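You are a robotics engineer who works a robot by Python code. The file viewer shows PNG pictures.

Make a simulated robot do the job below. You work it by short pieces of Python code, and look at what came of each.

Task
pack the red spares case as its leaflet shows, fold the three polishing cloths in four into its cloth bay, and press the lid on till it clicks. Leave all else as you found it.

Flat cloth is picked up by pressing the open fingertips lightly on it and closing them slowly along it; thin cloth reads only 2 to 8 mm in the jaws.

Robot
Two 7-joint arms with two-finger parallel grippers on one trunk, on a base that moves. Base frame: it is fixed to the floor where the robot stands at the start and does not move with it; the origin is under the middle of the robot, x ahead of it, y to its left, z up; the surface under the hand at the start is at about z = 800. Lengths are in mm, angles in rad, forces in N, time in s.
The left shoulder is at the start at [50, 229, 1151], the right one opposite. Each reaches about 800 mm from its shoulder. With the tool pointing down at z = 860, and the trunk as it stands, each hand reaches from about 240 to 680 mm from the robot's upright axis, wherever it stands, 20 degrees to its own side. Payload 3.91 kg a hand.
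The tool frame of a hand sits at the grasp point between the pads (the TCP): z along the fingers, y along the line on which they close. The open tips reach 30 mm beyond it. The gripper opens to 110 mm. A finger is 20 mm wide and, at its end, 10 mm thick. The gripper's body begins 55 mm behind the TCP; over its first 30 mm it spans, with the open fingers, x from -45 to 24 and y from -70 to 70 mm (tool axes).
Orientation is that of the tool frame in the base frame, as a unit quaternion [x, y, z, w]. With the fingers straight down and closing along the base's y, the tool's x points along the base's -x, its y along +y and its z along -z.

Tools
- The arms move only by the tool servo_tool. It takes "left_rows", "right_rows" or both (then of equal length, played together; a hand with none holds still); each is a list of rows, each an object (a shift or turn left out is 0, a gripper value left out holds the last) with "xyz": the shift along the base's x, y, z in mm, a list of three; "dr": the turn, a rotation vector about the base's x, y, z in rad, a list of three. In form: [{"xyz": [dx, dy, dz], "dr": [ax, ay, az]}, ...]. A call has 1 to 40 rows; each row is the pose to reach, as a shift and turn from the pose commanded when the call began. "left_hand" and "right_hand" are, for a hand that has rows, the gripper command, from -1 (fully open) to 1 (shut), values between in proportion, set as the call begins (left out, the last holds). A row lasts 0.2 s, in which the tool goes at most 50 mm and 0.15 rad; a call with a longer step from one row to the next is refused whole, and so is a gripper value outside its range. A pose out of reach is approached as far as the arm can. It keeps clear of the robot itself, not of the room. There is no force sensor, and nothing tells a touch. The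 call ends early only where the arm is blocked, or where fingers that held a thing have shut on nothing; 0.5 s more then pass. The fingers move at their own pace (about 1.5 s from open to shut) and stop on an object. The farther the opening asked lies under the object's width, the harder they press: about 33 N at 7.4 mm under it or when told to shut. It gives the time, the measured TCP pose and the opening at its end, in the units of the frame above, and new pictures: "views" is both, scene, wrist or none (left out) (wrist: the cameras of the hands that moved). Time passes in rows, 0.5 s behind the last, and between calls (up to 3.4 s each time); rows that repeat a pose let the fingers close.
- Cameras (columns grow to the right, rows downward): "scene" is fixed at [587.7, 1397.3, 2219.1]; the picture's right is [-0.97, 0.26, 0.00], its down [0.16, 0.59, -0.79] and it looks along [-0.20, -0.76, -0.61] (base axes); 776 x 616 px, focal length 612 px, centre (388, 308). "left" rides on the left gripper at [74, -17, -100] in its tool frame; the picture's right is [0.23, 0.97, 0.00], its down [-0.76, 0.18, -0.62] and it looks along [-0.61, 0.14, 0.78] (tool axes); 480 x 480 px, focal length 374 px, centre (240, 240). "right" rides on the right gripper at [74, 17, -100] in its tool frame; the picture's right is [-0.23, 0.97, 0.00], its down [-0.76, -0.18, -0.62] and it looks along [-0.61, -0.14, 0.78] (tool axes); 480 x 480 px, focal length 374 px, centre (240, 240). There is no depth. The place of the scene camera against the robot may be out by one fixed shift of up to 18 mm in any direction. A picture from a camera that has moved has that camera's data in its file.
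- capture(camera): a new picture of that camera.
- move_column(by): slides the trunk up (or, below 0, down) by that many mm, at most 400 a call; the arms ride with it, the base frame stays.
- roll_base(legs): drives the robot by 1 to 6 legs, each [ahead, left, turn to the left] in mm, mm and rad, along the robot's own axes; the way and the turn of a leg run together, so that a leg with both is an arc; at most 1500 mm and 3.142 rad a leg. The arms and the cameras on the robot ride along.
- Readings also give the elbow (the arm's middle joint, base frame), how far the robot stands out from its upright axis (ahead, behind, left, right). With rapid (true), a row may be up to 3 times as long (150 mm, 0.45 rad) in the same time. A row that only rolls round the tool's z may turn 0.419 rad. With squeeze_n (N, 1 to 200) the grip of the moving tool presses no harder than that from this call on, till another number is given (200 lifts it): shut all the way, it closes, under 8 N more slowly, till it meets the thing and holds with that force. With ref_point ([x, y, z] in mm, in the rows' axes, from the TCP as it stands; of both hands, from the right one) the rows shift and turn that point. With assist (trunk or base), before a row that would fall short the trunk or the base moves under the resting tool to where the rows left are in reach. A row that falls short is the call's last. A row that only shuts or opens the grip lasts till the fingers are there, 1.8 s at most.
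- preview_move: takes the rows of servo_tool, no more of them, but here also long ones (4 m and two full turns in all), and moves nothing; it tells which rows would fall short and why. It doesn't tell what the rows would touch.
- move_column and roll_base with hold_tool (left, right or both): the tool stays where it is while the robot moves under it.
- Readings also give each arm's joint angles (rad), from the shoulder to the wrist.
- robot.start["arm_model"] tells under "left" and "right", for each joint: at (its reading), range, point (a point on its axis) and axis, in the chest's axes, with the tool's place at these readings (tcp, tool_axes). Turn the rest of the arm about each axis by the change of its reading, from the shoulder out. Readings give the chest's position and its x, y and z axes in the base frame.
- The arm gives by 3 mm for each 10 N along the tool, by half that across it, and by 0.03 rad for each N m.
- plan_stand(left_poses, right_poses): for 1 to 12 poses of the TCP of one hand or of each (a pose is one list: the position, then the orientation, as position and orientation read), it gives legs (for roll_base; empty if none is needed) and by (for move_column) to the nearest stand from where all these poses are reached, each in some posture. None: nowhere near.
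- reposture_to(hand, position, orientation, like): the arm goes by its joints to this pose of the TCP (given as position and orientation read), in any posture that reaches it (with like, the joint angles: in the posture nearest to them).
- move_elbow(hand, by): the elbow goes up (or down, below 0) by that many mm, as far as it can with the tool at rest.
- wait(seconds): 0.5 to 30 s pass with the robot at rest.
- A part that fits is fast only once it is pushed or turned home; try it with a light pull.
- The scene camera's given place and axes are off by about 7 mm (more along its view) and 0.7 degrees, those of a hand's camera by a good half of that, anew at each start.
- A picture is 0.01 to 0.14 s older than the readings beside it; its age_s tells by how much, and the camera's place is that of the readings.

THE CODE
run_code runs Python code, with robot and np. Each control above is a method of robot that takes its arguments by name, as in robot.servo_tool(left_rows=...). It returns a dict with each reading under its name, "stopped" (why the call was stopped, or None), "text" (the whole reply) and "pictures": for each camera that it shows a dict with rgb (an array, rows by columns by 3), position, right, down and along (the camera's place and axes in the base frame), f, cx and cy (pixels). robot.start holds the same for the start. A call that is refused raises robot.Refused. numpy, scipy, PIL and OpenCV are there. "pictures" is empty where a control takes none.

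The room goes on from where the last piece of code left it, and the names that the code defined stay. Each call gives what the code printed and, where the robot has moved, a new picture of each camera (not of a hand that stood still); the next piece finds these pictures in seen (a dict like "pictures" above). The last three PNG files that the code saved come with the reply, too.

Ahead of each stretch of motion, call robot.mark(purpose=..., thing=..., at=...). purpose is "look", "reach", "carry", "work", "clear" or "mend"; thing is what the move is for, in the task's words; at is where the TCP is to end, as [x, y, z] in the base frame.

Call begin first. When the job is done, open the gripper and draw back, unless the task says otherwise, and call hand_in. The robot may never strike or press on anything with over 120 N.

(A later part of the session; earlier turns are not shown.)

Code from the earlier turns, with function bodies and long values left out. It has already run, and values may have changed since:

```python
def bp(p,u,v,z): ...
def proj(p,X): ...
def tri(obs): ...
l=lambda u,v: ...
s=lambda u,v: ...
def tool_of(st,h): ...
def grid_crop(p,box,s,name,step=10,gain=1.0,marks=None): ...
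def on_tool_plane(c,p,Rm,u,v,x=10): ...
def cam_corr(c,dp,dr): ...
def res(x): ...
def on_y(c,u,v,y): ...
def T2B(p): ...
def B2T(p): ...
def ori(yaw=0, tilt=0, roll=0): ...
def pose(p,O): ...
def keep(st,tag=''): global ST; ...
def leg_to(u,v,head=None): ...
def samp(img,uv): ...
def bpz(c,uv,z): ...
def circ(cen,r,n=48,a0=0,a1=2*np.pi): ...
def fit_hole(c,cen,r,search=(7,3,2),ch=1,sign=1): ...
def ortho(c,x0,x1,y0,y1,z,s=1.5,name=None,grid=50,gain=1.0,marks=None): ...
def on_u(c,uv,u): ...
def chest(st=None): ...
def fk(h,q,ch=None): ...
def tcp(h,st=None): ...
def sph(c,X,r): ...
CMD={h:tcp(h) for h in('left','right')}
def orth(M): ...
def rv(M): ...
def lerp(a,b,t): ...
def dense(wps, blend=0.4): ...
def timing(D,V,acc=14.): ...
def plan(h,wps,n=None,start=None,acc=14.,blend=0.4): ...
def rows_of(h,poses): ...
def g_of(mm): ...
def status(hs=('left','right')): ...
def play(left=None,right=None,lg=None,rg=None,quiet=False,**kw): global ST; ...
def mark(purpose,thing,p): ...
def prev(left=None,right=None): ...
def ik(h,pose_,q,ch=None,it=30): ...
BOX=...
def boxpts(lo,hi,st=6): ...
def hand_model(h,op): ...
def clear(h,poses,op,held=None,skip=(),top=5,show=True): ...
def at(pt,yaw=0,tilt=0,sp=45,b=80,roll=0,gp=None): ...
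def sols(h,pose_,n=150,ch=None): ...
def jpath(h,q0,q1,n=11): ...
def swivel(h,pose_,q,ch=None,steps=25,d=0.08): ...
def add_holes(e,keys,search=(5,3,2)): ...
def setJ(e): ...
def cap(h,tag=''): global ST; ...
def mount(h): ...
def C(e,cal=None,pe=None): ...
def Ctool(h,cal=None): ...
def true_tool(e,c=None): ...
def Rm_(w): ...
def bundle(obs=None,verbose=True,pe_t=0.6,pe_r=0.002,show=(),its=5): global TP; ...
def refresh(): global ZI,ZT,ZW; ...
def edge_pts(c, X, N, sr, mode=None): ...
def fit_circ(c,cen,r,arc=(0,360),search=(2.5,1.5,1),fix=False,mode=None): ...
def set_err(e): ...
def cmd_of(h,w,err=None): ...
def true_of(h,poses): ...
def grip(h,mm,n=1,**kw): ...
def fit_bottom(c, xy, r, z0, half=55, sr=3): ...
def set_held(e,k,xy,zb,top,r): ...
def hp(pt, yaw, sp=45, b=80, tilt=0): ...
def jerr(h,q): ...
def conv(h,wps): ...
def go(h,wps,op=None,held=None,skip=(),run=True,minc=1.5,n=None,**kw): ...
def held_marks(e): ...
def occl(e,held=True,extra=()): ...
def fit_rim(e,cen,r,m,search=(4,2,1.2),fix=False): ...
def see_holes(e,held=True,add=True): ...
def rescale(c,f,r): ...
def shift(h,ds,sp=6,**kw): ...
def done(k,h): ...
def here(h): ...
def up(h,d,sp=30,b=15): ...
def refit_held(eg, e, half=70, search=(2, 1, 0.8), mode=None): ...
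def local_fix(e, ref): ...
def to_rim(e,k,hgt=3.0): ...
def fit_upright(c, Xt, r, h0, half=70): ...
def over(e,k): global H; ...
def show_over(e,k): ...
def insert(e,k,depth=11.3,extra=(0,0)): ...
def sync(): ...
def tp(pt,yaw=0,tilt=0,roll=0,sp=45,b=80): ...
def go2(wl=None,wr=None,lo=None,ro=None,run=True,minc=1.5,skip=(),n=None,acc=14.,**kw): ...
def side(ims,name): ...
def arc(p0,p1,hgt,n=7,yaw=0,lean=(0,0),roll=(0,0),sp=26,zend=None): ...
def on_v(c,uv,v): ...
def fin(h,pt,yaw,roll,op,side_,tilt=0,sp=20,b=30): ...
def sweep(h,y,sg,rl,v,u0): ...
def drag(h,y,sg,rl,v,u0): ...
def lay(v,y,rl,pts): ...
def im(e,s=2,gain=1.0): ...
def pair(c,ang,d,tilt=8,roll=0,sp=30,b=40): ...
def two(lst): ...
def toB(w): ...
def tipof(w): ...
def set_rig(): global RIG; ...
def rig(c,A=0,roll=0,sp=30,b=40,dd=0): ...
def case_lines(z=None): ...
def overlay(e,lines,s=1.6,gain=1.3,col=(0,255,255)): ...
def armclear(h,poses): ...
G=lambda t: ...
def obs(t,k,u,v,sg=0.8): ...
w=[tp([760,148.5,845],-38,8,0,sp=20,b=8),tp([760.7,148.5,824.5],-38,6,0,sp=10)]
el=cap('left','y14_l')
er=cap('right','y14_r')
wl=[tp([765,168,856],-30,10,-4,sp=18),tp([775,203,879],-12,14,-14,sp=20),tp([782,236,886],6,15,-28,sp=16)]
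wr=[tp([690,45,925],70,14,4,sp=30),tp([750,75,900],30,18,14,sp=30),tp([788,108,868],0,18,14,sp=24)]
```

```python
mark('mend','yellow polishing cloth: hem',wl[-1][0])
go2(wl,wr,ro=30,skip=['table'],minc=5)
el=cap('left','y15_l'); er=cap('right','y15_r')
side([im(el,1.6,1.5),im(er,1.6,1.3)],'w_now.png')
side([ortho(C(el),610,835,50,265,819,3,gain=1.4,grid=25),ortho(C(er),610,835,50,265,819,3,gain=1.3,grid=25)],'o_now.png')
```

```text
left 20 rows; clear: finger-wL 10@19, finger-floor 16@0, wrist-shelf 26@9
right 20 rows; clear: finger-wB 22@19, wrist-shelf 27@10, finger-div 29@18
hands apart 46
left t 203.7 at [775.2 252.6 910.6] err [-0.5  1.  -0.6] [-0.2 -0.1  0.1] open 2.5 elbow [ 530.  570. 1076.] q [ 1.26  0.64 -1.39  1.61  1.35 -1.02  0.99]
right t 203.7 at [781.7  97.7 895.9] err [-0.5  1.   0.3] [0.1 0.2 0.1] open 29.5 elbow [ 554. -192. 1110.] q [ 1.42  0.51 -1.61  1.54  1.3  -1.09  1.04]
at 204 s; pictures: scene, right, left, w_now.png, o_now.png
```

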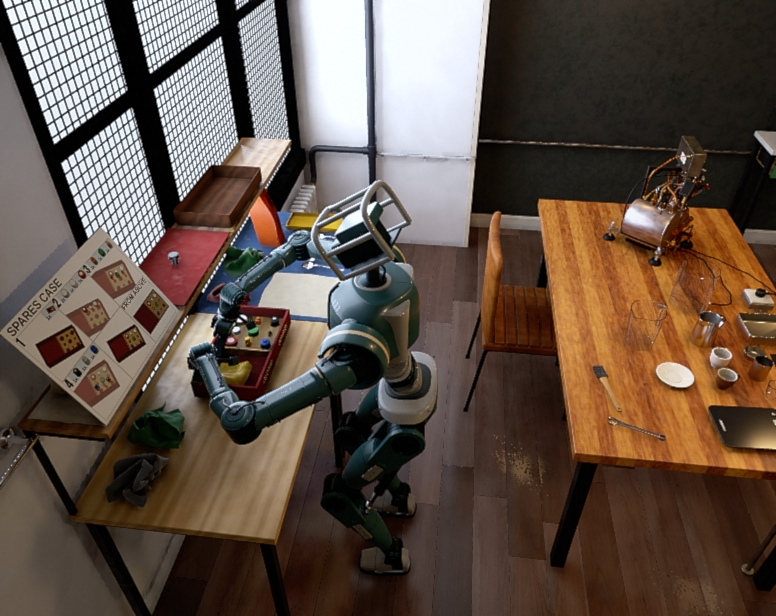

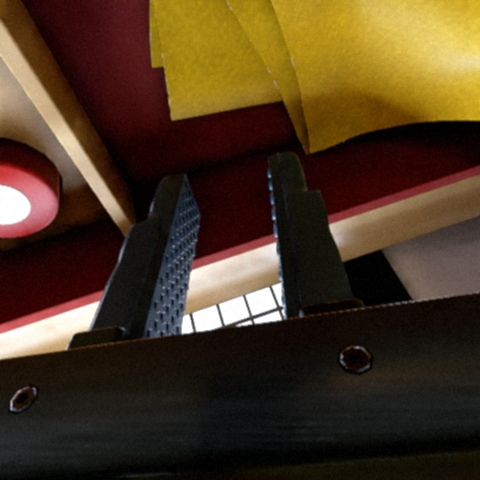

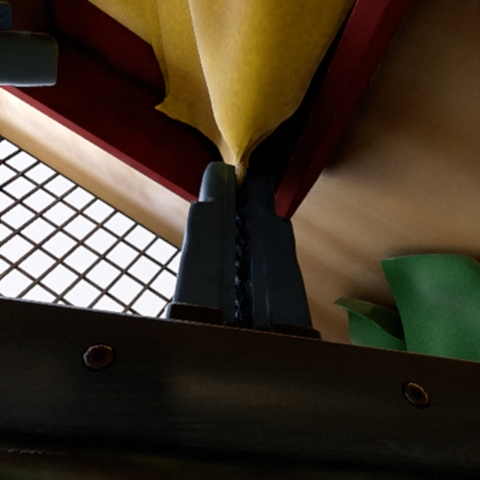

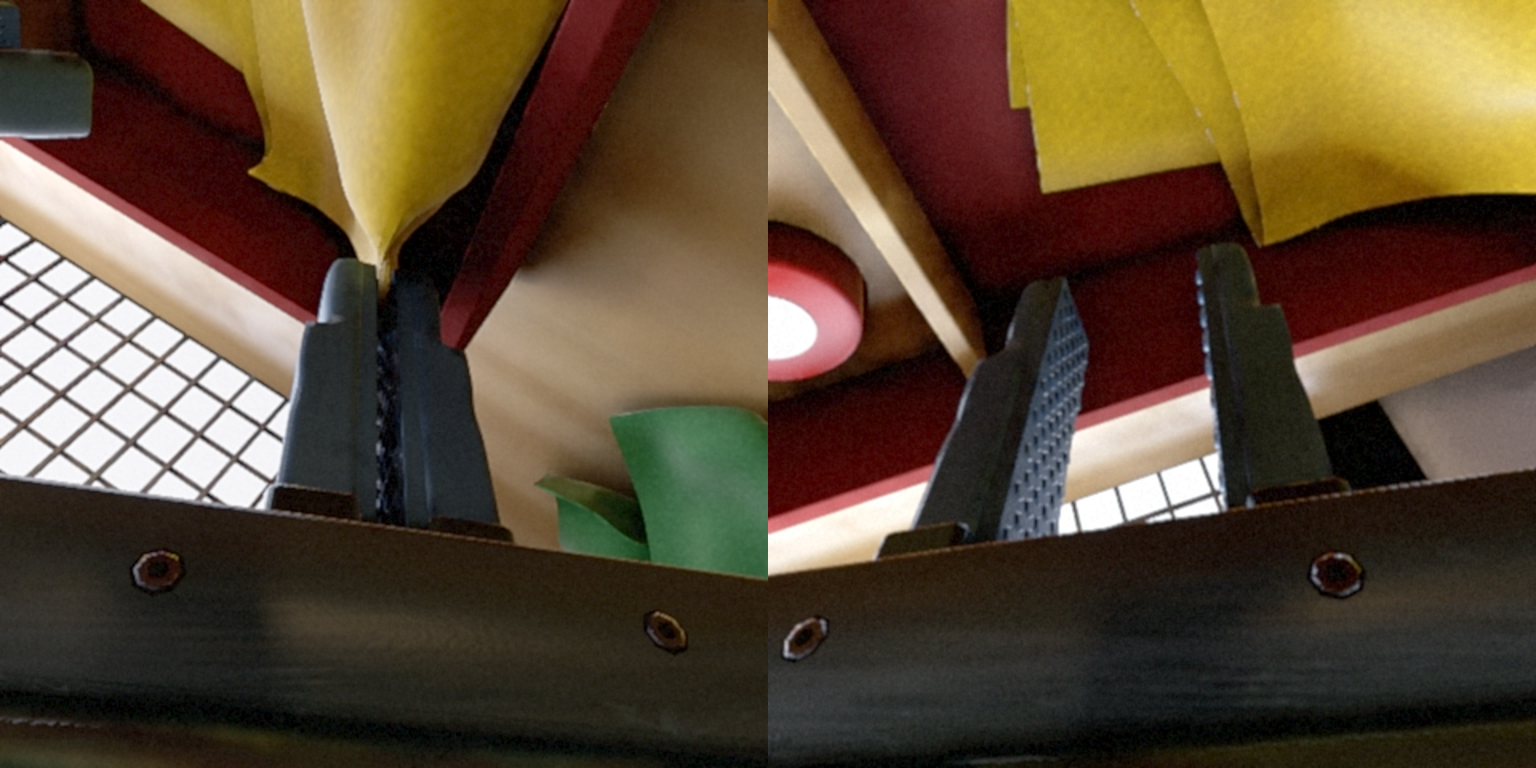

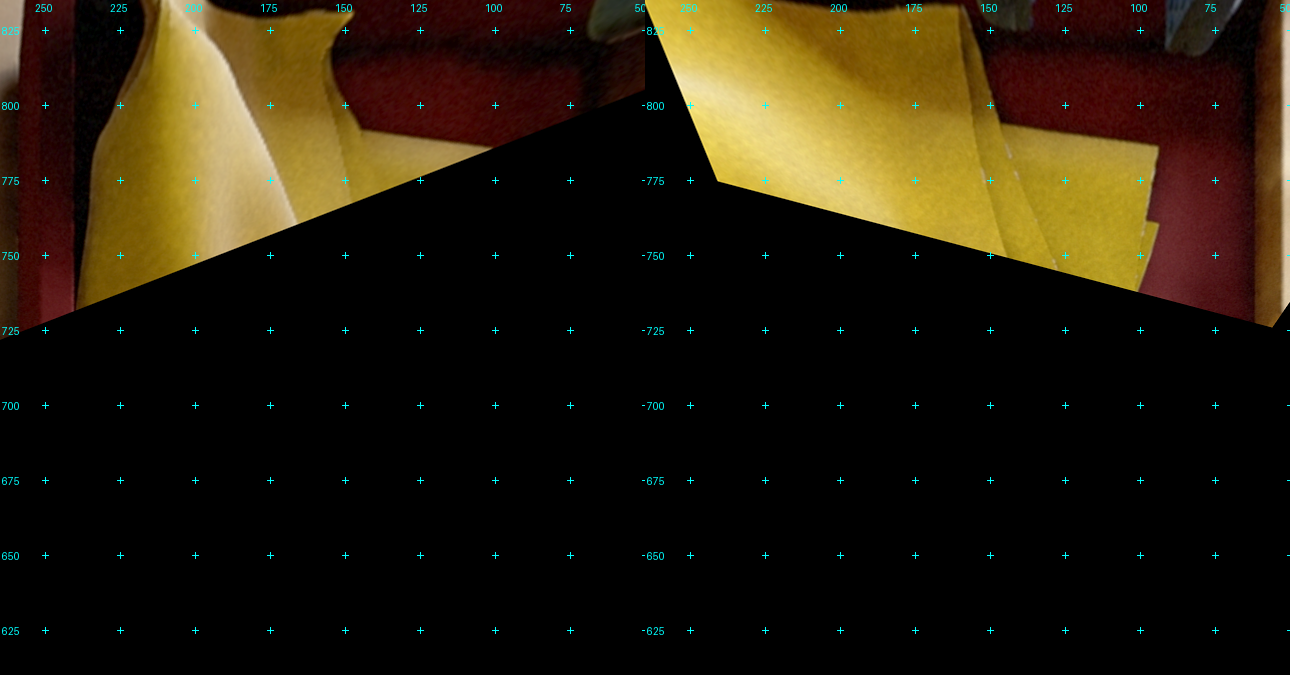

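```python
cl,cr=C(el),C(er)
side([grid_crop(el,(120,0,260,140),6,None,10,gain=1.5),grid_crop(er,(220,20,360,160),6,None,10,gain=1.3)],'w_now.png')
print(tri([(cl,156,108),(cr,310,153)]),tri([(cl,163,98),(cr,310,153)]))
print(tri([(cl,152,45),(cr,284,101)]))
for uv in[(284,101),(297,133),(268,65),(300,90),(305,120)]: print(uv,[bpz(cr,uv,z).round(0) for z in(816,822,828)])
for uv in[(152,45),(164,75),(166,92)]: print(uv,[bpz(cl,uv,z).round(0) for z in(816,822,828)])
```

```text
(array([820.86494622, 155.85453845, 829.80354158]), [array([-0.4,  0.8]), array([-0.2, -1. ])]) (array([818.93520206, 156.36961278, 826.76908888]), [array([-3.4,  6.1]), array([-1.6, -7.8])])
(array([790.86620534, 146.14955191, 821.52161809]), [array([-0.8,  2.1]), array([-0.6, -2.5])])
(284, 101) [array([796., 148., 816.]), array([792., 146., 822.]), array([787., 144., 828.])]
(297, 133) [array([818., 154., 816.]), array([813., 152., 822.]), array([808., 150., 828.])]
(268, 65) [array([776., 142., 816.]), array([772., 140., 822.]), array([769., 138., 828.])]
(300, 90) [array([793., 157., 816.]), array([789., 154., 822.]), array([784., 152., 828.])]
(305, 120) [array([812., 159., 816.]), array([806., 157., 822.]), array([801., 154., 828.])]
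(152, 45) [array([793., 142., 816.]), array([789., 147., 822.]), array([785., 152., 828.])]
(164, 75) [array([807., 151., 816.]), array([803., 155., 822.]), array([798., 160., 828.])]
(166, 92) [array([818., 153., 816.]), array([813., 157., 822.]), array([807., 162., 828.])]
at 204 s; pictures: w_now.png
```

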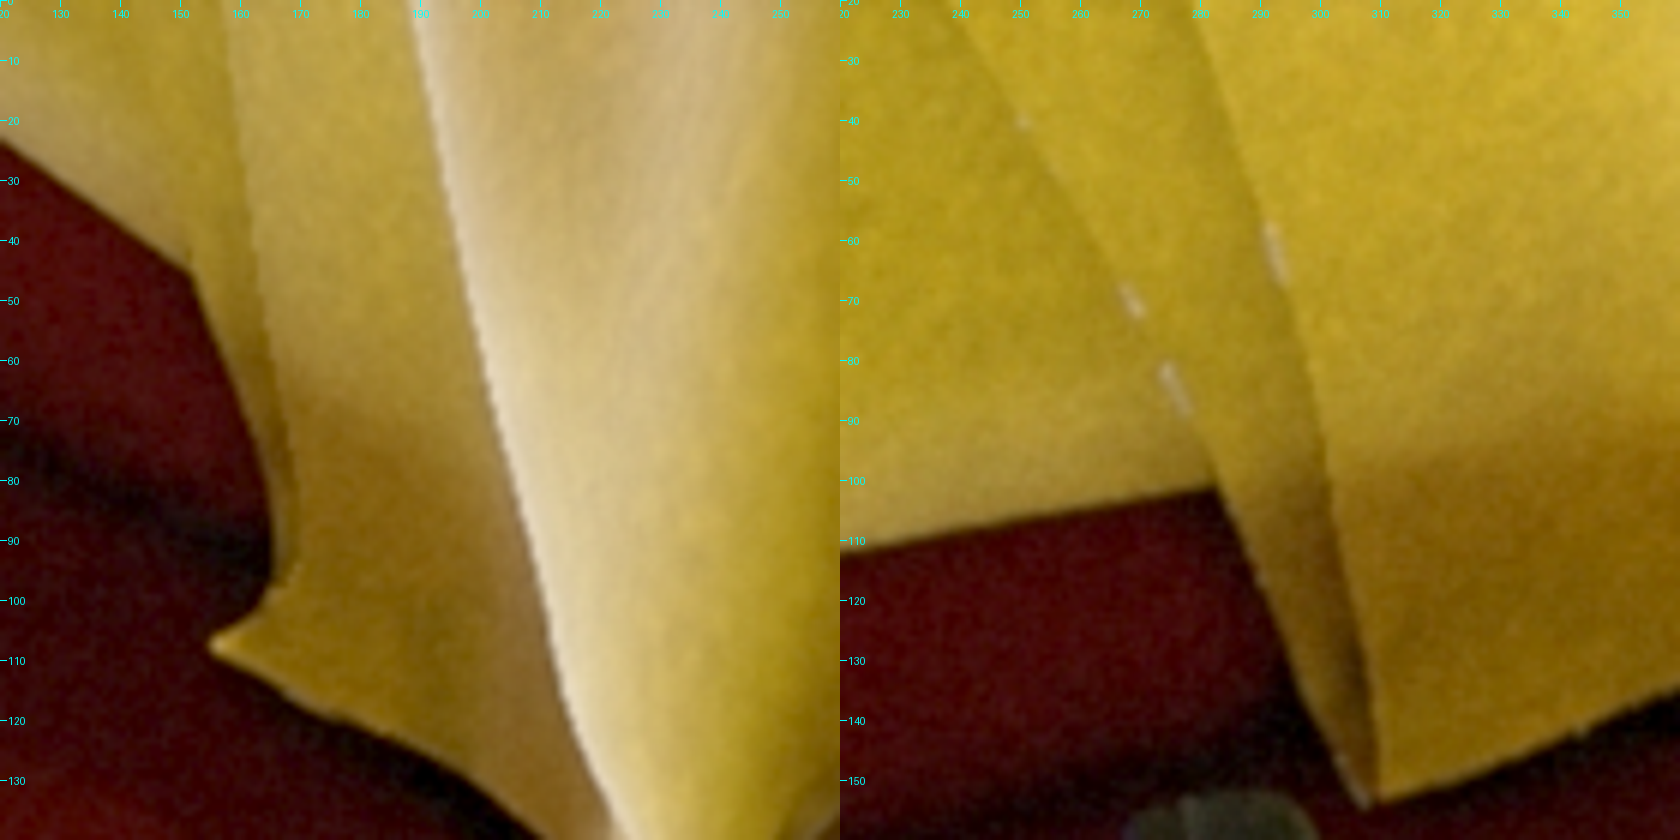

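```python
wr=[tp([800,140,848],0,12,9,sp=20,b=10),tp([806,157,830],0,4,4,sp=14,b=6),tp([807,157.5,815],0,2,3,sp=7)]
wl=[tp([783,238,887],6,15,-40,sp=16)]
pa=go2(wl,wr,ro=26,skip=['table','floor'],run=False)
```

```text
left 9 rows; clear: finger-wL 9@8, finger-wB 31@8, wrist-shelf 44@0
right 9 rows; clear: finger-wB 4@8, body-wB 25@8, finger-div 34@0
hands apart 9
every row is in reach
at 204 s; pictures: scene
```

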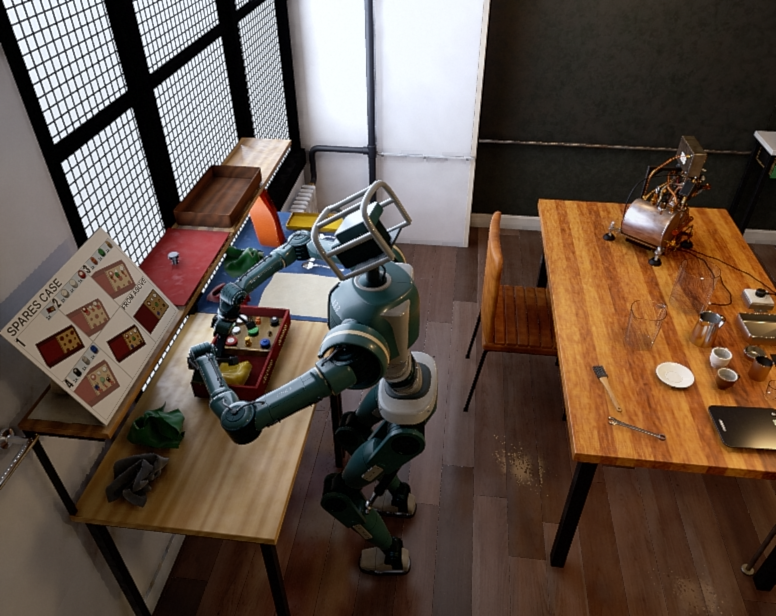

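```python
wr[-1]=tp([806.5,157.5,816],0,2,3,sp=7)
mark('mend','yellow polishing cloth: free corners',wr[-1][0])
go2(wl,wr,ro=27,skip=['table','floor'],minc=2.5,acc=8.)
el=cap('left','y16_l'); er=cap('right','y16_r')
side([im(el,1.6,1.5),im(er,1.6,1.5)],'w_now.png')
```

```text
left 9 rows; clear: finger-wL 9@8, finger-wB 31@8, wrist-shelf 44@0
right 9 rows; clear: finger-wB 5@8, body-wB 26@8, finger-div 33@0
hands apart 10
left t 206.0 at [776.5 258.  908.2] err [-0.5 -0.5 -0.8] [ 0.1 -0.2  0.1] open 2.5 elbow [ 510.  586. 1055.] q [ 1.15  0.7  -1.3   1.58  1.52 -0.87  0.76]
right t 206.0 at [807.4 152.8 849.2] err [-0.8  1.6  3.8] [ 0.2 -0.1  0.1] open 26.6 elbow [ 583.  -57. 1091.] q [ 1.38  0.06 -1.62  0.87  1.47 -1.34  0.82]
at 206 s; pictures: scene, right, left, w_now.png
```

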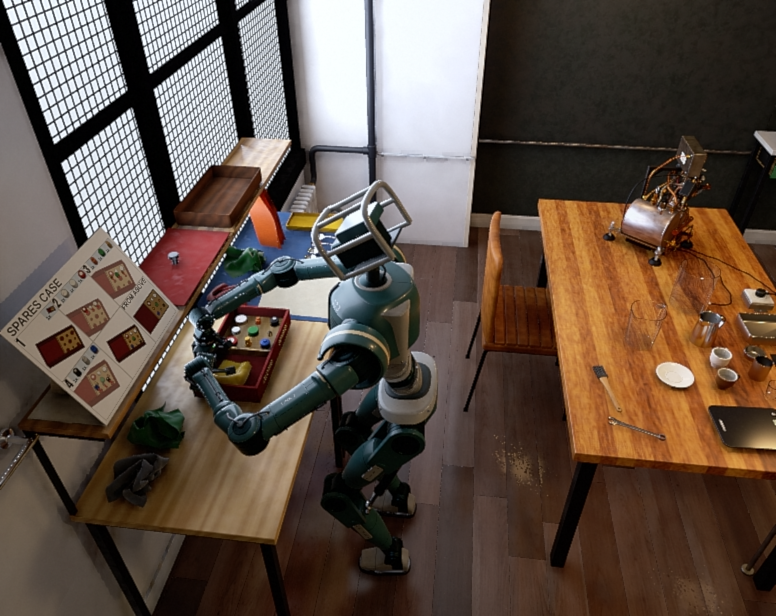

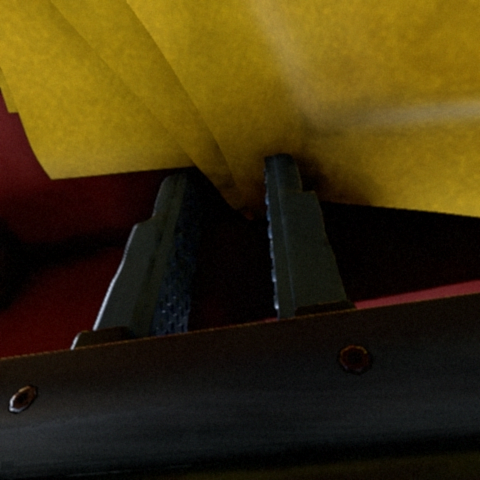

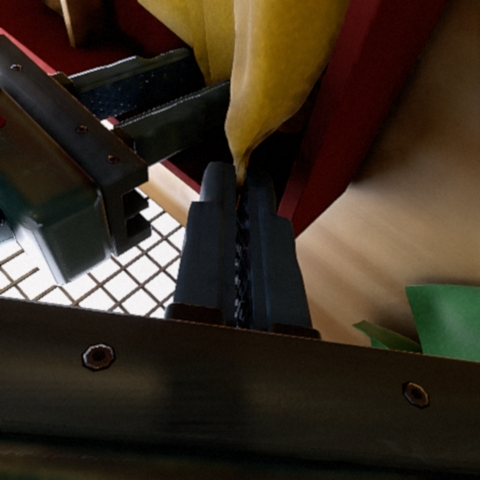

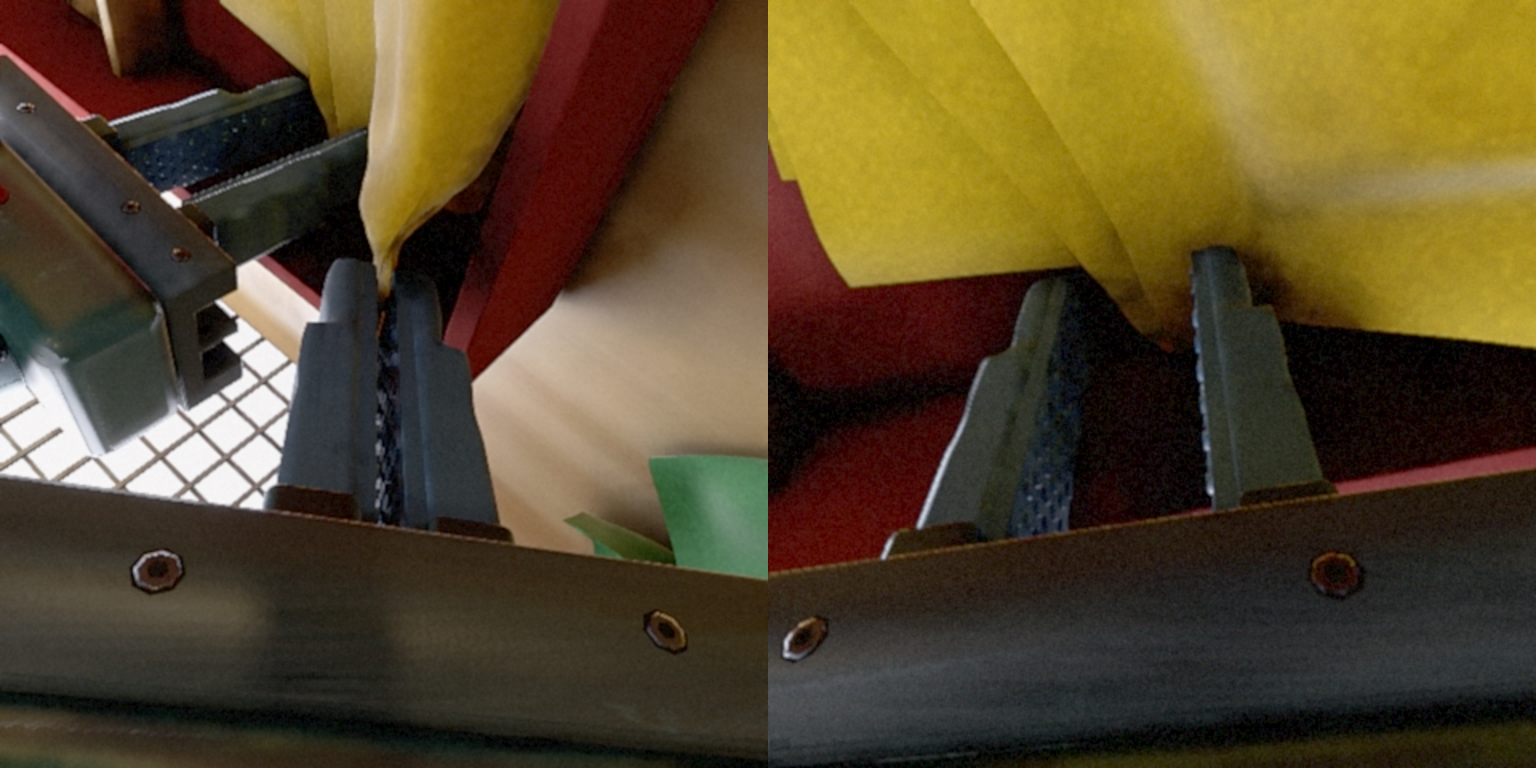

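```python
play(right=[CMD['right']],rg=0,squeeze_n=25)
el=cap('left','y17_l'); er=cap('right','y17_r')
side([im(el,1.6,1.5),im(er,1.6,1.5)],'w_now.png')
```

```text
right t 207.5 at [807.7 154.8 850. ] err [-0.5  3.6  4.6] [ 0.7 -0.1  0.2] open 1.4 elbow [ 583.  -57. 1091.] q [ 1.38  0.06 -1.61  0.86  1.47 -1.34  0.81]
at 208 s; pictures: scene, right, w_now.png
```

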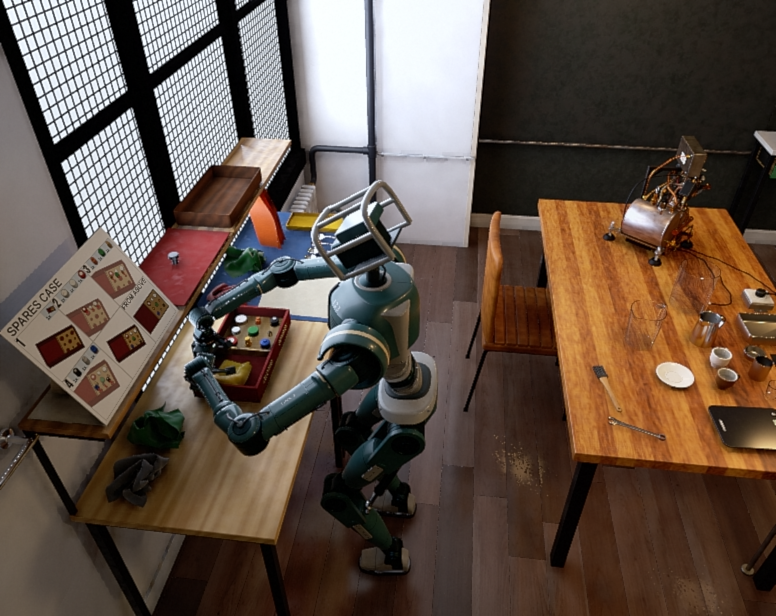

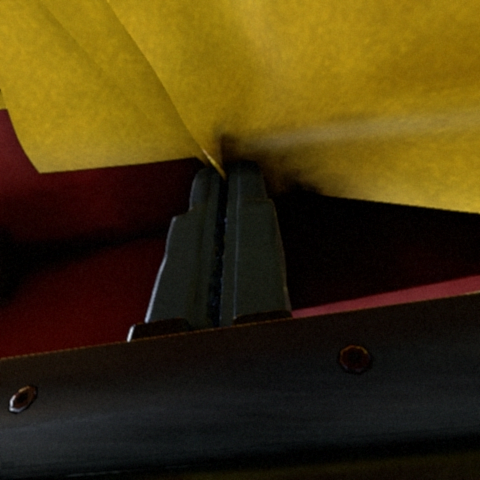

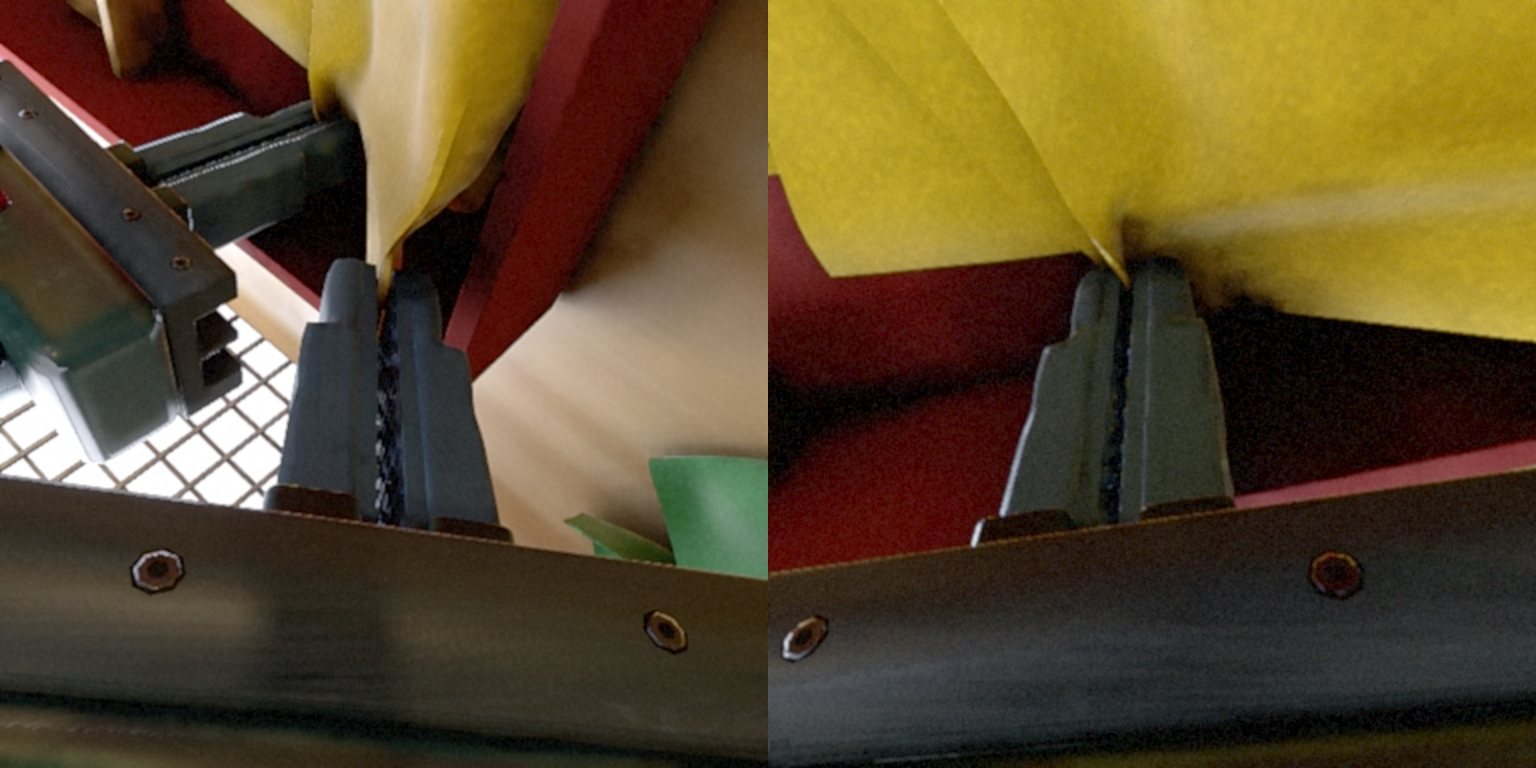

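```python
wr=[tp([803,155,832],0,5,7,sp=12,b=6),tp([778,122,860],0,12,20,sp=20)]
wl=[tp([781,236,886],6,15,-36,sp=16),tp([768,226,876],2,15,-22,sp=16)]
mark('mend','yellow polishing cloth: top half',wr[-1][0])
go2(wl,wr,skip=['table','floor'],minc=2.5,acc=8.)
el=cap('left','y18_l'); er=cap('right','y18_r'); es=cap('scene','y18_s')
side([im(el,1.6,1.5),im(er,1.6,1.5)],'w_now.png')
grid_crop(es,(170,300,300,420),7,'s_now.png',20,gain=1.3)
```

```text
left 8 rows; clear: finger-wL 9@2, finger-wB 32@0, wrist-shelf 49@7
right 8 rows; clear: finger-wB 6@0, body-wB 30@0, wrist-shelf 41@4
hands apart 15
left t 209.4 at [761.7 238.5 902.4] err [-0.8 -0.8  0. ] [-0.1 -0.1  0.1] open 2.5 elbow [ 539.  555. 1077.] q [ 1.28  0.58 -1.42  1.62  1.29 -1.1   1.03]
right t 209.4 at [774.8 110.  888. ] err [-0.5  2.2  0.7] [ 0.3 -0.1 -0.1] open 1.4 elbow [ 553. -190. 1094.] q [ 1.36  0.51 -1.54  1.48  1.42 -1.08  0.94]
at 210 s; pictures: scene, right, left, w_now.png, s_now.png
```

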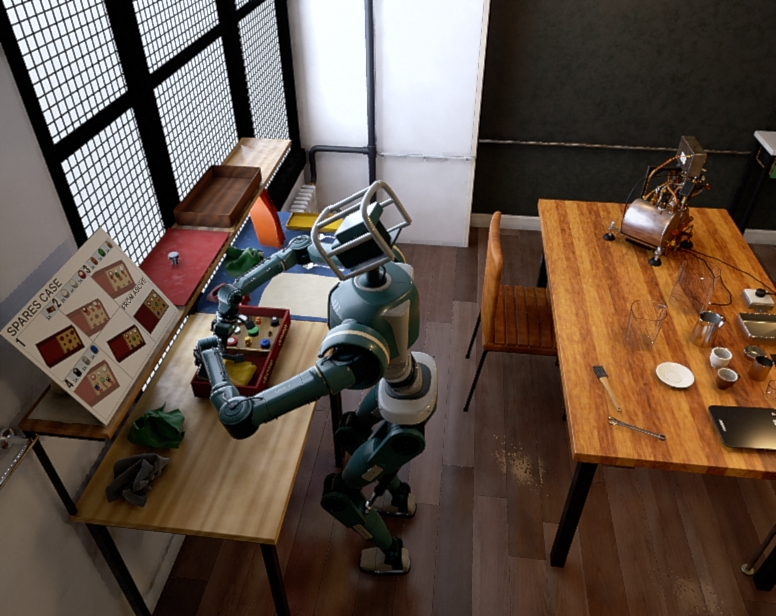

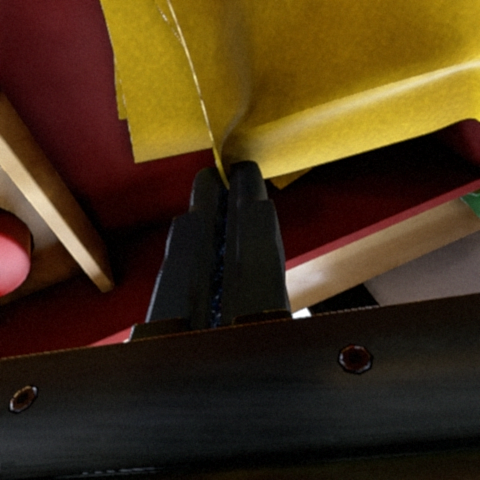

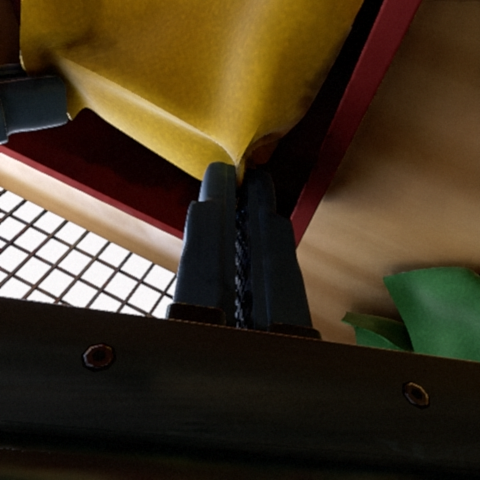

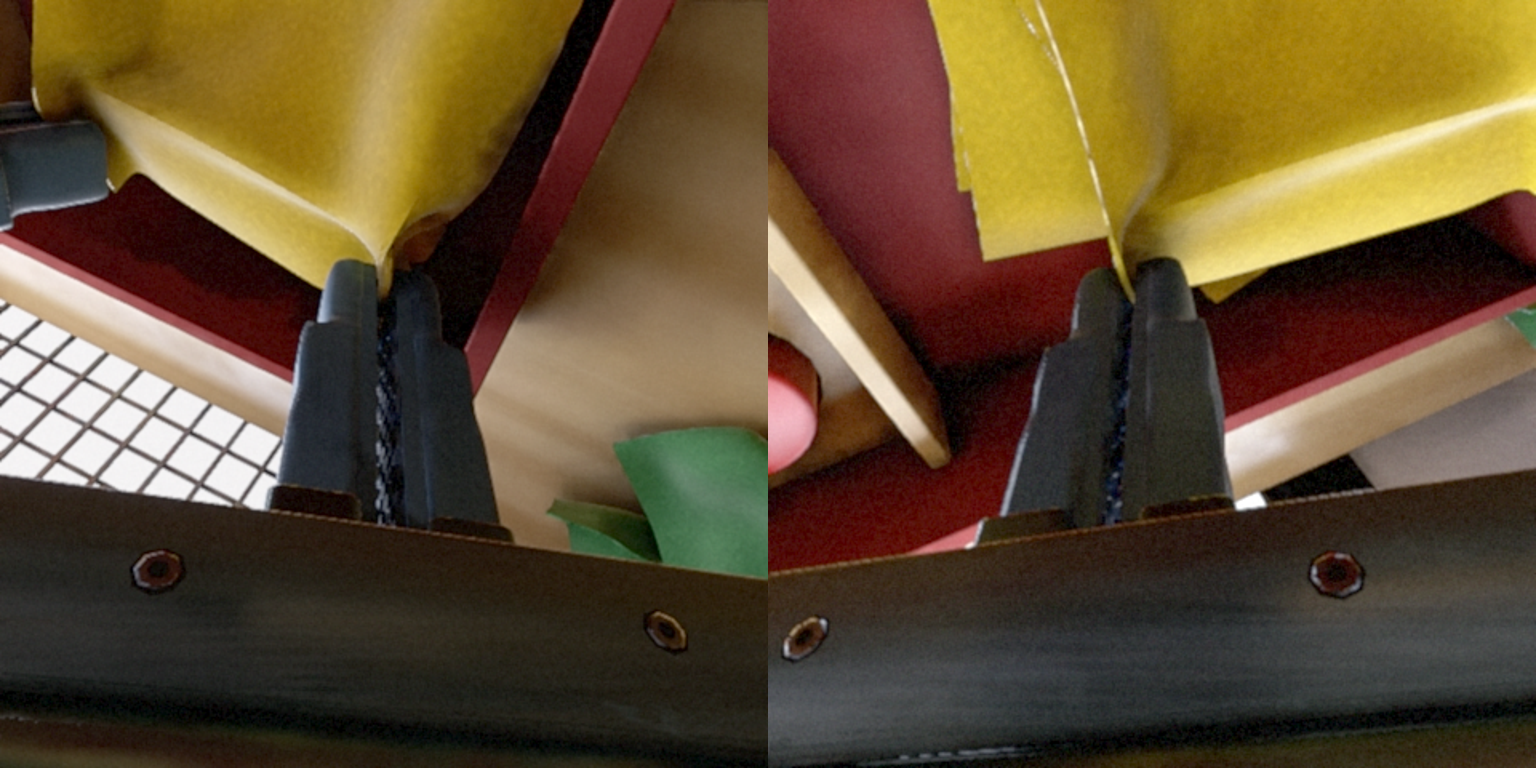

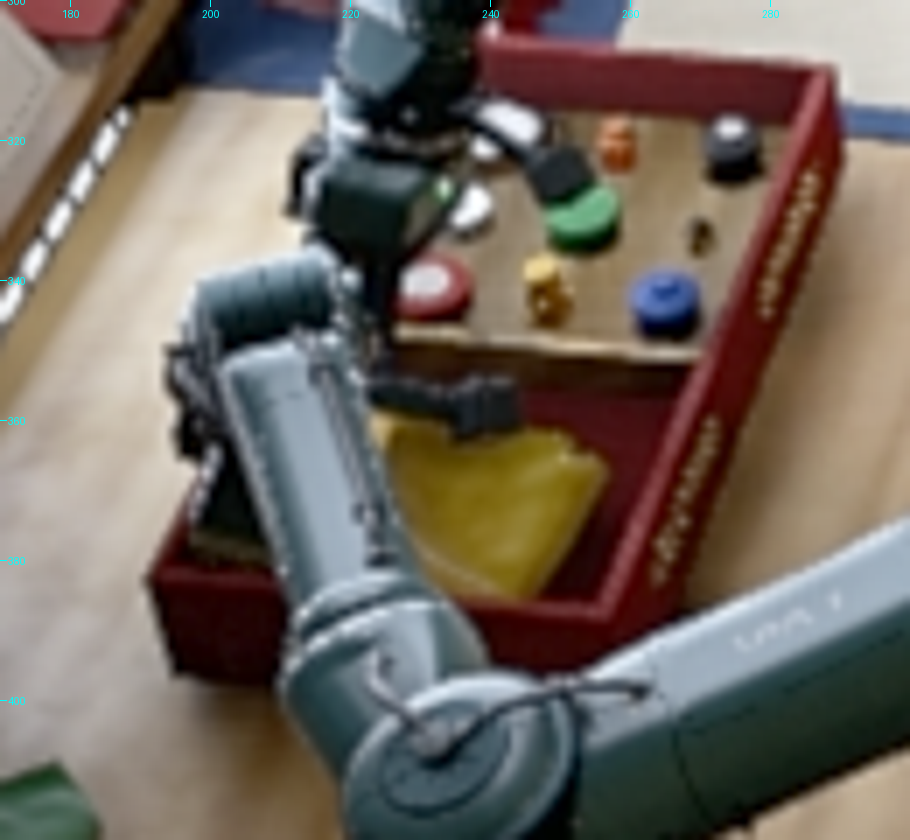

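```python
cl,cr,cs=C(el),C(er),C(es)
print('fold',[bpz(cs,uv,822).round(0) for uv in[(257,367),(246,385),(250,361.5)]])
print('L2 corner',[bpz(cr,(281,189),z).round(0) for z in(816,825,835)])
print('L2 edge',[bpz(cr,(160,10),z).round(0) for z in(820,830)],[bpz(cr,(180,40),z).round(0) for z in(820,830)])
print('L3 corner',bpz(cr,(134,162),817).round(0),'L4',bpz(cr,(120,119),816).round(0), 'L3 edge',bpz(cr,(101,0),817).round(0))
print('L1 edge',[bpz(cr,(168,0),z).round(0) for z in(830,840,850)])
print('bottom crest corner',bpz(cl,(275,150),820).round(0))
side([grid_crop(er,(90,0,340,220),4,None,20,gain=1.3),ortho(cs,610,835,50,265,822,3.5,gain=1.3,grid=25)],'w_now.png')
```

```text
fold [array([665., 117., 822.]), array([676., 202., 822.]), array([696.,  94., 822.])]
L2 corner [array([831., 161., 816.]), array([823., 158., 825.]), array([813., 154., 835.])]
L2 edge [array([726., 122., 820.]), array([723., 120., 830.])] [array([737., 126., 820.]), array([734., 124., 830.])]
L3 corner [781.  92. 817.] L4 [760.  94. 816.] L3 edge [719. 104. 817.]
L1 edge [array([721., 124., 830.]), array([719., 122., 840.]), array([716., 120., 850.])]
bottom crest corner [789. 226. 820.]
at 210 s; pictures: w_now.png
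```

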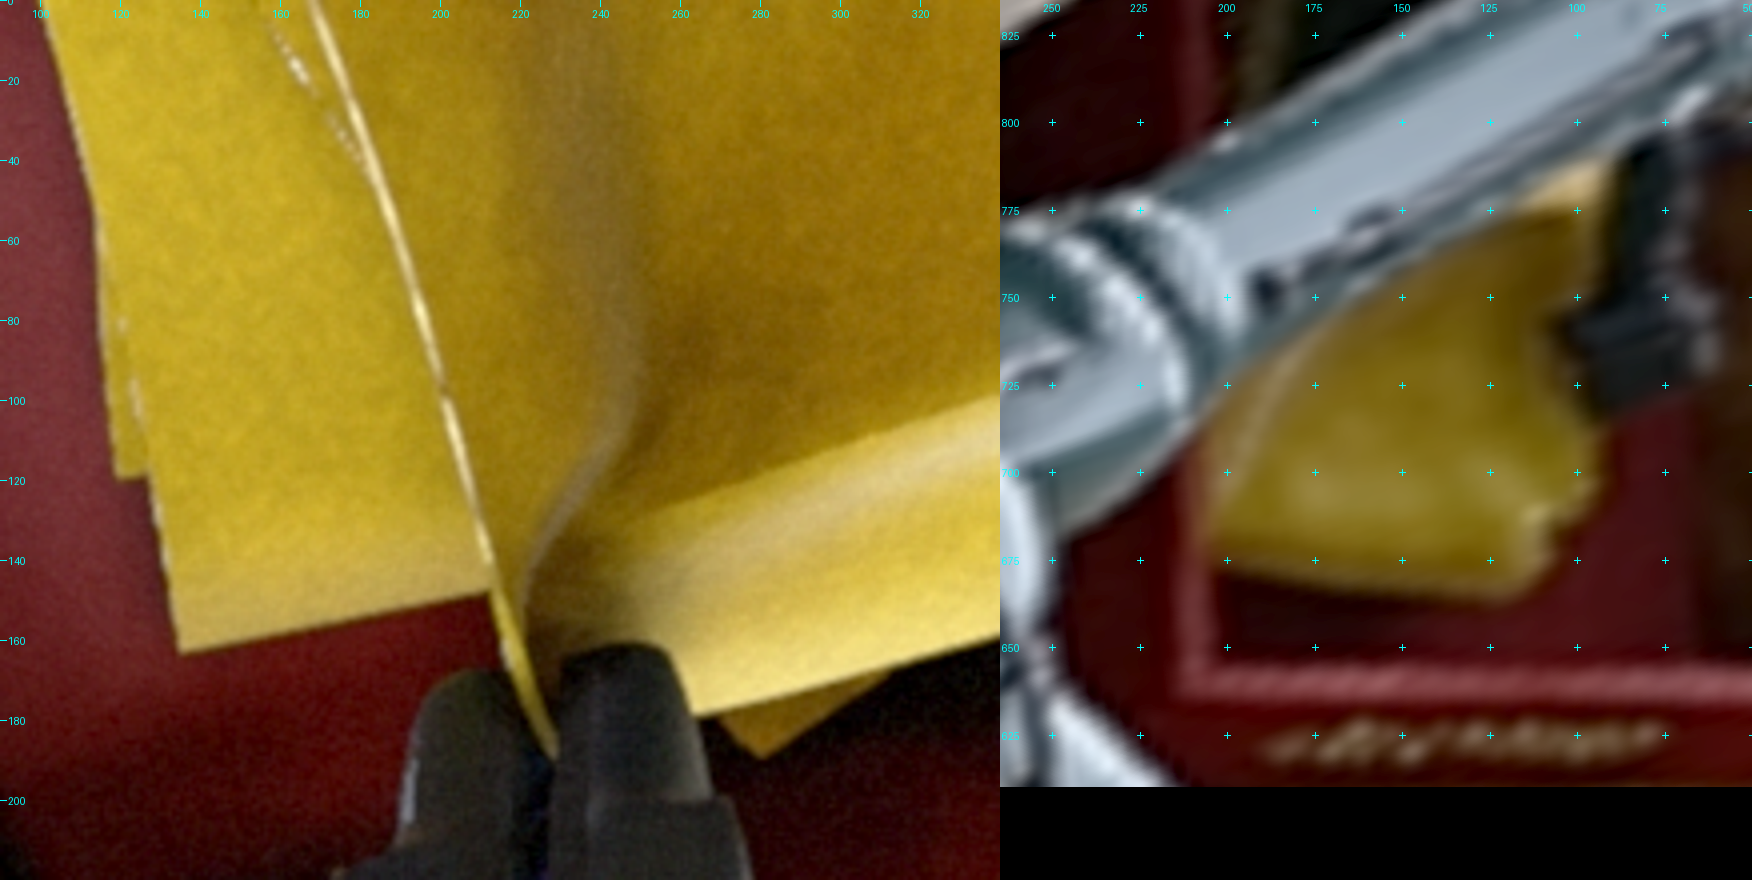

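```python
print('L4',tri([(C(G('y18_r')),120,119),(C(G('y15_r')),152,67.5),(C(G('y11_r')),116,153),(C(G('y12_l')),103,201),(C(G('y14_l')),136,218)])[0])
print('L3',tri([(C(G('y18_r')),134.5,162.5),(C(G('y15_r')),172,120),(C(G('y12_r')),86,160),(C(G('y12_l')),134,236)]))
wr=[tp([797,155,846],0,6,20,sp=20,b=10),tp([806,170,828],0,2,20,sp=14,b=5),tp([806.5,171,818.5],0,1,20,sp=6)]
wl=[tp([778,234,884],4,15,-26,sp=16),tp([783,238,885],6,15,-30,sp=16)]
pa=go2(wl,wr,skip=['table','floor'],run=False)
print([round(np.linalg.norm(tipof(a)-tipof(b))) for a,b in zip(pa['left'],pa['right'])])
```

```text
L4 [764.89125025  95.39717502 815.78700643]
L3 (array([789.83432141,  95.35892903, 816.35963101]), [array([13.8, 11.7]), array([4.2, 3.2]), array([ 3.7, -4.8]), array([-10. ,  -6.9])])
left 6 rows; clear: finger-wL 9@5, finger-wB 31@5, wrist-shelf 43@2
right 6 rows; clear: body-wB 3@5, finger-wB 5@5, body-div 33@5
hands apart 27
every row is in reach
[108, 100, 96, 97, 100, 104]
at 210 s; pictures: scene
```

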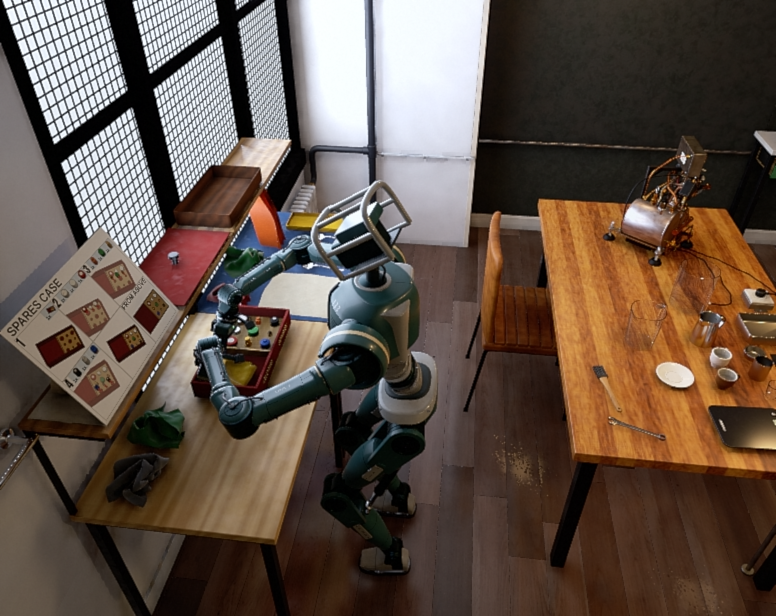

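```python
BOX['floor'][1][2]=814.5
wr=[tp([797,153,846],0,7,16,sp=20,b=10),tp([806,168,828],0,4,13,sp=14,b=5),tp([806.5,169,817.5],0,3,13,sp=6)]
wl=[tp([778,234,884],4,15,-30,sp=16),tp([783,238,886],6,15,-37,sp=16)]
mark('mend','yellow polishing cloth: second layer',wr[-1][0])
go2(wl,wr,skip=['table','floor'],minc=2.5,acc=8.)
el=cap('left','y19_l'); er=cap('right','y19_r')
side([im(el,1.6,1.5),im(er,1.6,1.7)],'w_now.png')
```

```text
left 7 rows; clear: finger-wL 9@6, finger-wB 31@6, wrist-shelf 48@2
right 7 rows; clear: finger-wB 4@6, body-wB 14@6, wrist-shelf 40@1
hands apart 20
left t 211.4 at [776.1 257.8 908.7] err [-0.8  0.4 -0.2] [ 0.1 -0.2  0.1] open 2.5 elbow [ 515.  584. 1062.] q [ 1.19  0.69 -1.33  1.59  1.48 -0.9   0.82]
right t 211.4 at [806.9 158.9 850.1] err [-1.   1.1  4. ] [-0.3 -0.2  0.2] open 1.4 elbow [ 580.  -84. 1082.] q [ 1.34  0.15 -1.56  0.96  1.51 -1.23  0.79]
at 212 s; pictures: scene, right, left, w_now.png
```

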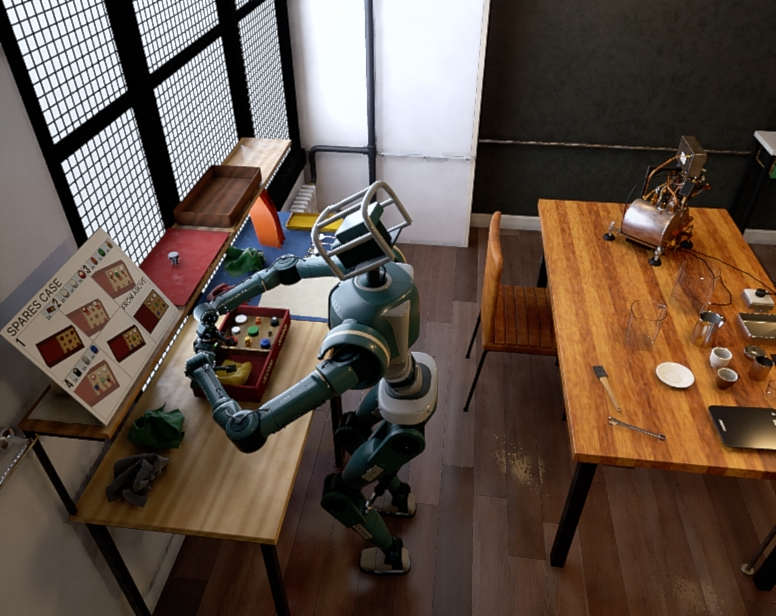

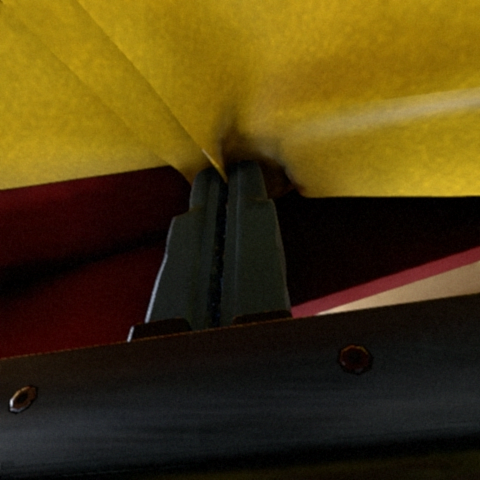

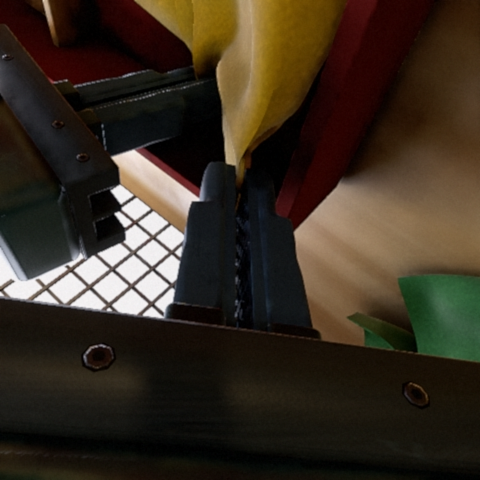

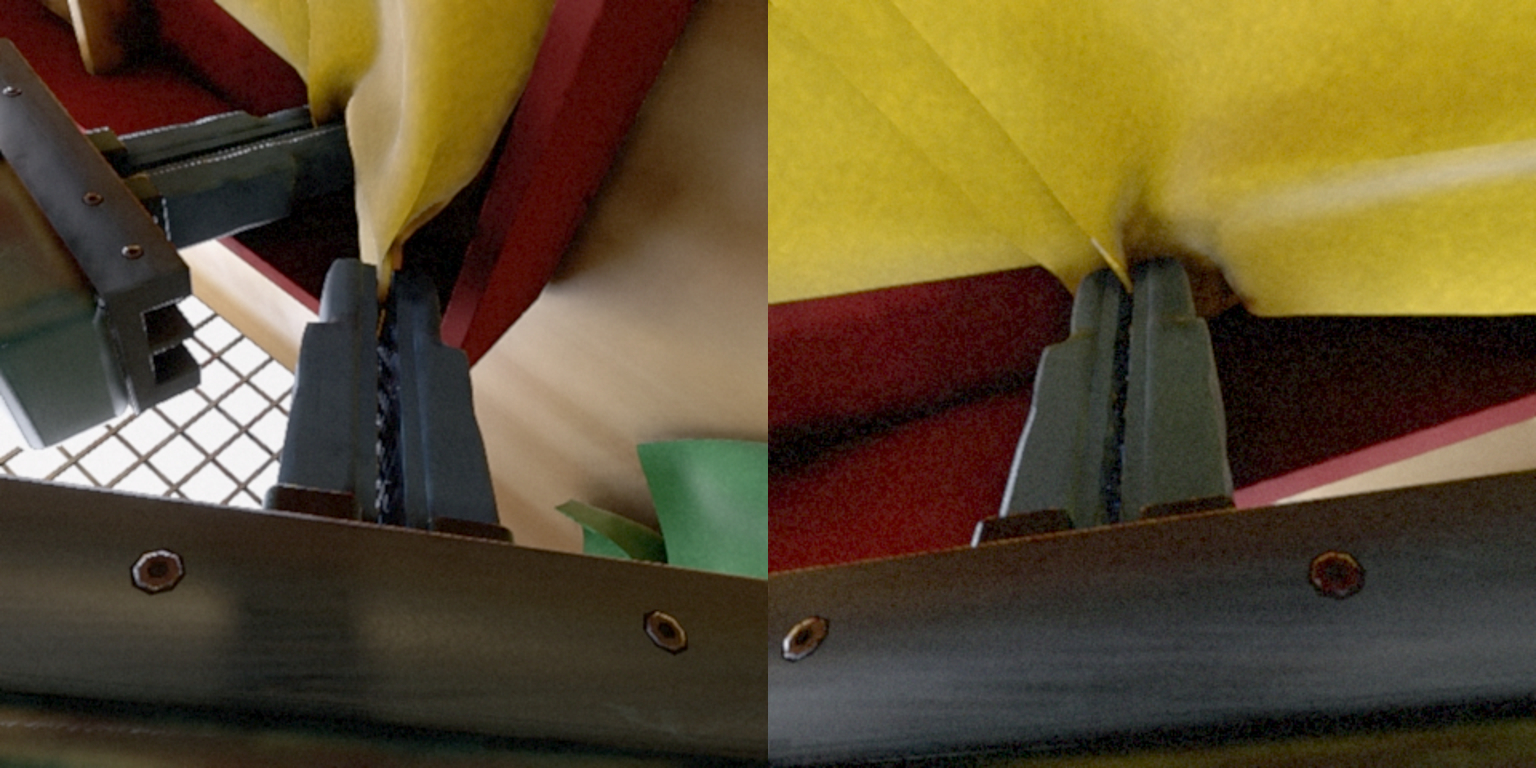

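```python
wr=[tp([805.5,160,819.3],0,3,13,sp=8,b=4),tp([803,112,819.3],0,3,13,sp=12)]
wl=[tp([782,232,882],5,15,-36,sp=8,b=4),tp([774,203,860],2,13,-30,sp=12)]
pa=go2(wl,wr,skip=['table','floor'],run=False,acc=8.)
print([round(np.linalg.norm(tipof(a)-tipof(b))) for a,b in zip(pa['left'],pa['right'])])
mark('mend','yellow polishing cloth: second layer',wr[-1][0])
go2(wl,wr,skip=['table','floor'],minc=2.5,acc=8.)
el=cap('left','y20_l'); er=cap('right','y20_r'); es=cap('scene','y20_s')
side([im(el,1.6,1.5),im(er,1.6,1.7)],'w_now.png')
side([ortho(C(er),610,835,50,265,818,3,gain=1.3,grid=25),ortho(C(es),610,835,50,265,820,3,gain=1.3,grid=25)],'o_now.png')
```

```text
left 6 rows; clear: finger-wL 9@0, finger-wB 30@0, body-wL 41@5
right 6 rows; clear: finger-wB 5@0, body-wB 15@0, finger-div 29@5
hands apart 25
every row is in reach
[105, 105, 106, 108, 110, 111]
left 6 rows; clear: finger-wL 9@0, finger-wB 30@0, body-wL 41@5
right 6 rows; clear: finger-wB 5@0, body-wB 15@0, finger-div 29@5
hands apart 25
left t 213.1 at [768.9 219.7 884.4] err [-0.8 -0.2 -0.4] [-0.3 -0.   0. ] open 2.5 elbow [ 538.  547. 1059.] q [ 1.22  0.55 -1.4   1.53  1.4  -0.98  0.9 ]
right t 213.1 at [803.5 103.  850.2] err [-0.7  2.1  2.3] [0.1 0.1 0.2] open 1.4 elbow [ 572. -135. 1084.] q [ 1.34  0.32 -1.56  1.09  1.54 -1.23  0.75]
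at 213 s; pictures: scene, right, left, w_now.png, o_now.png
```

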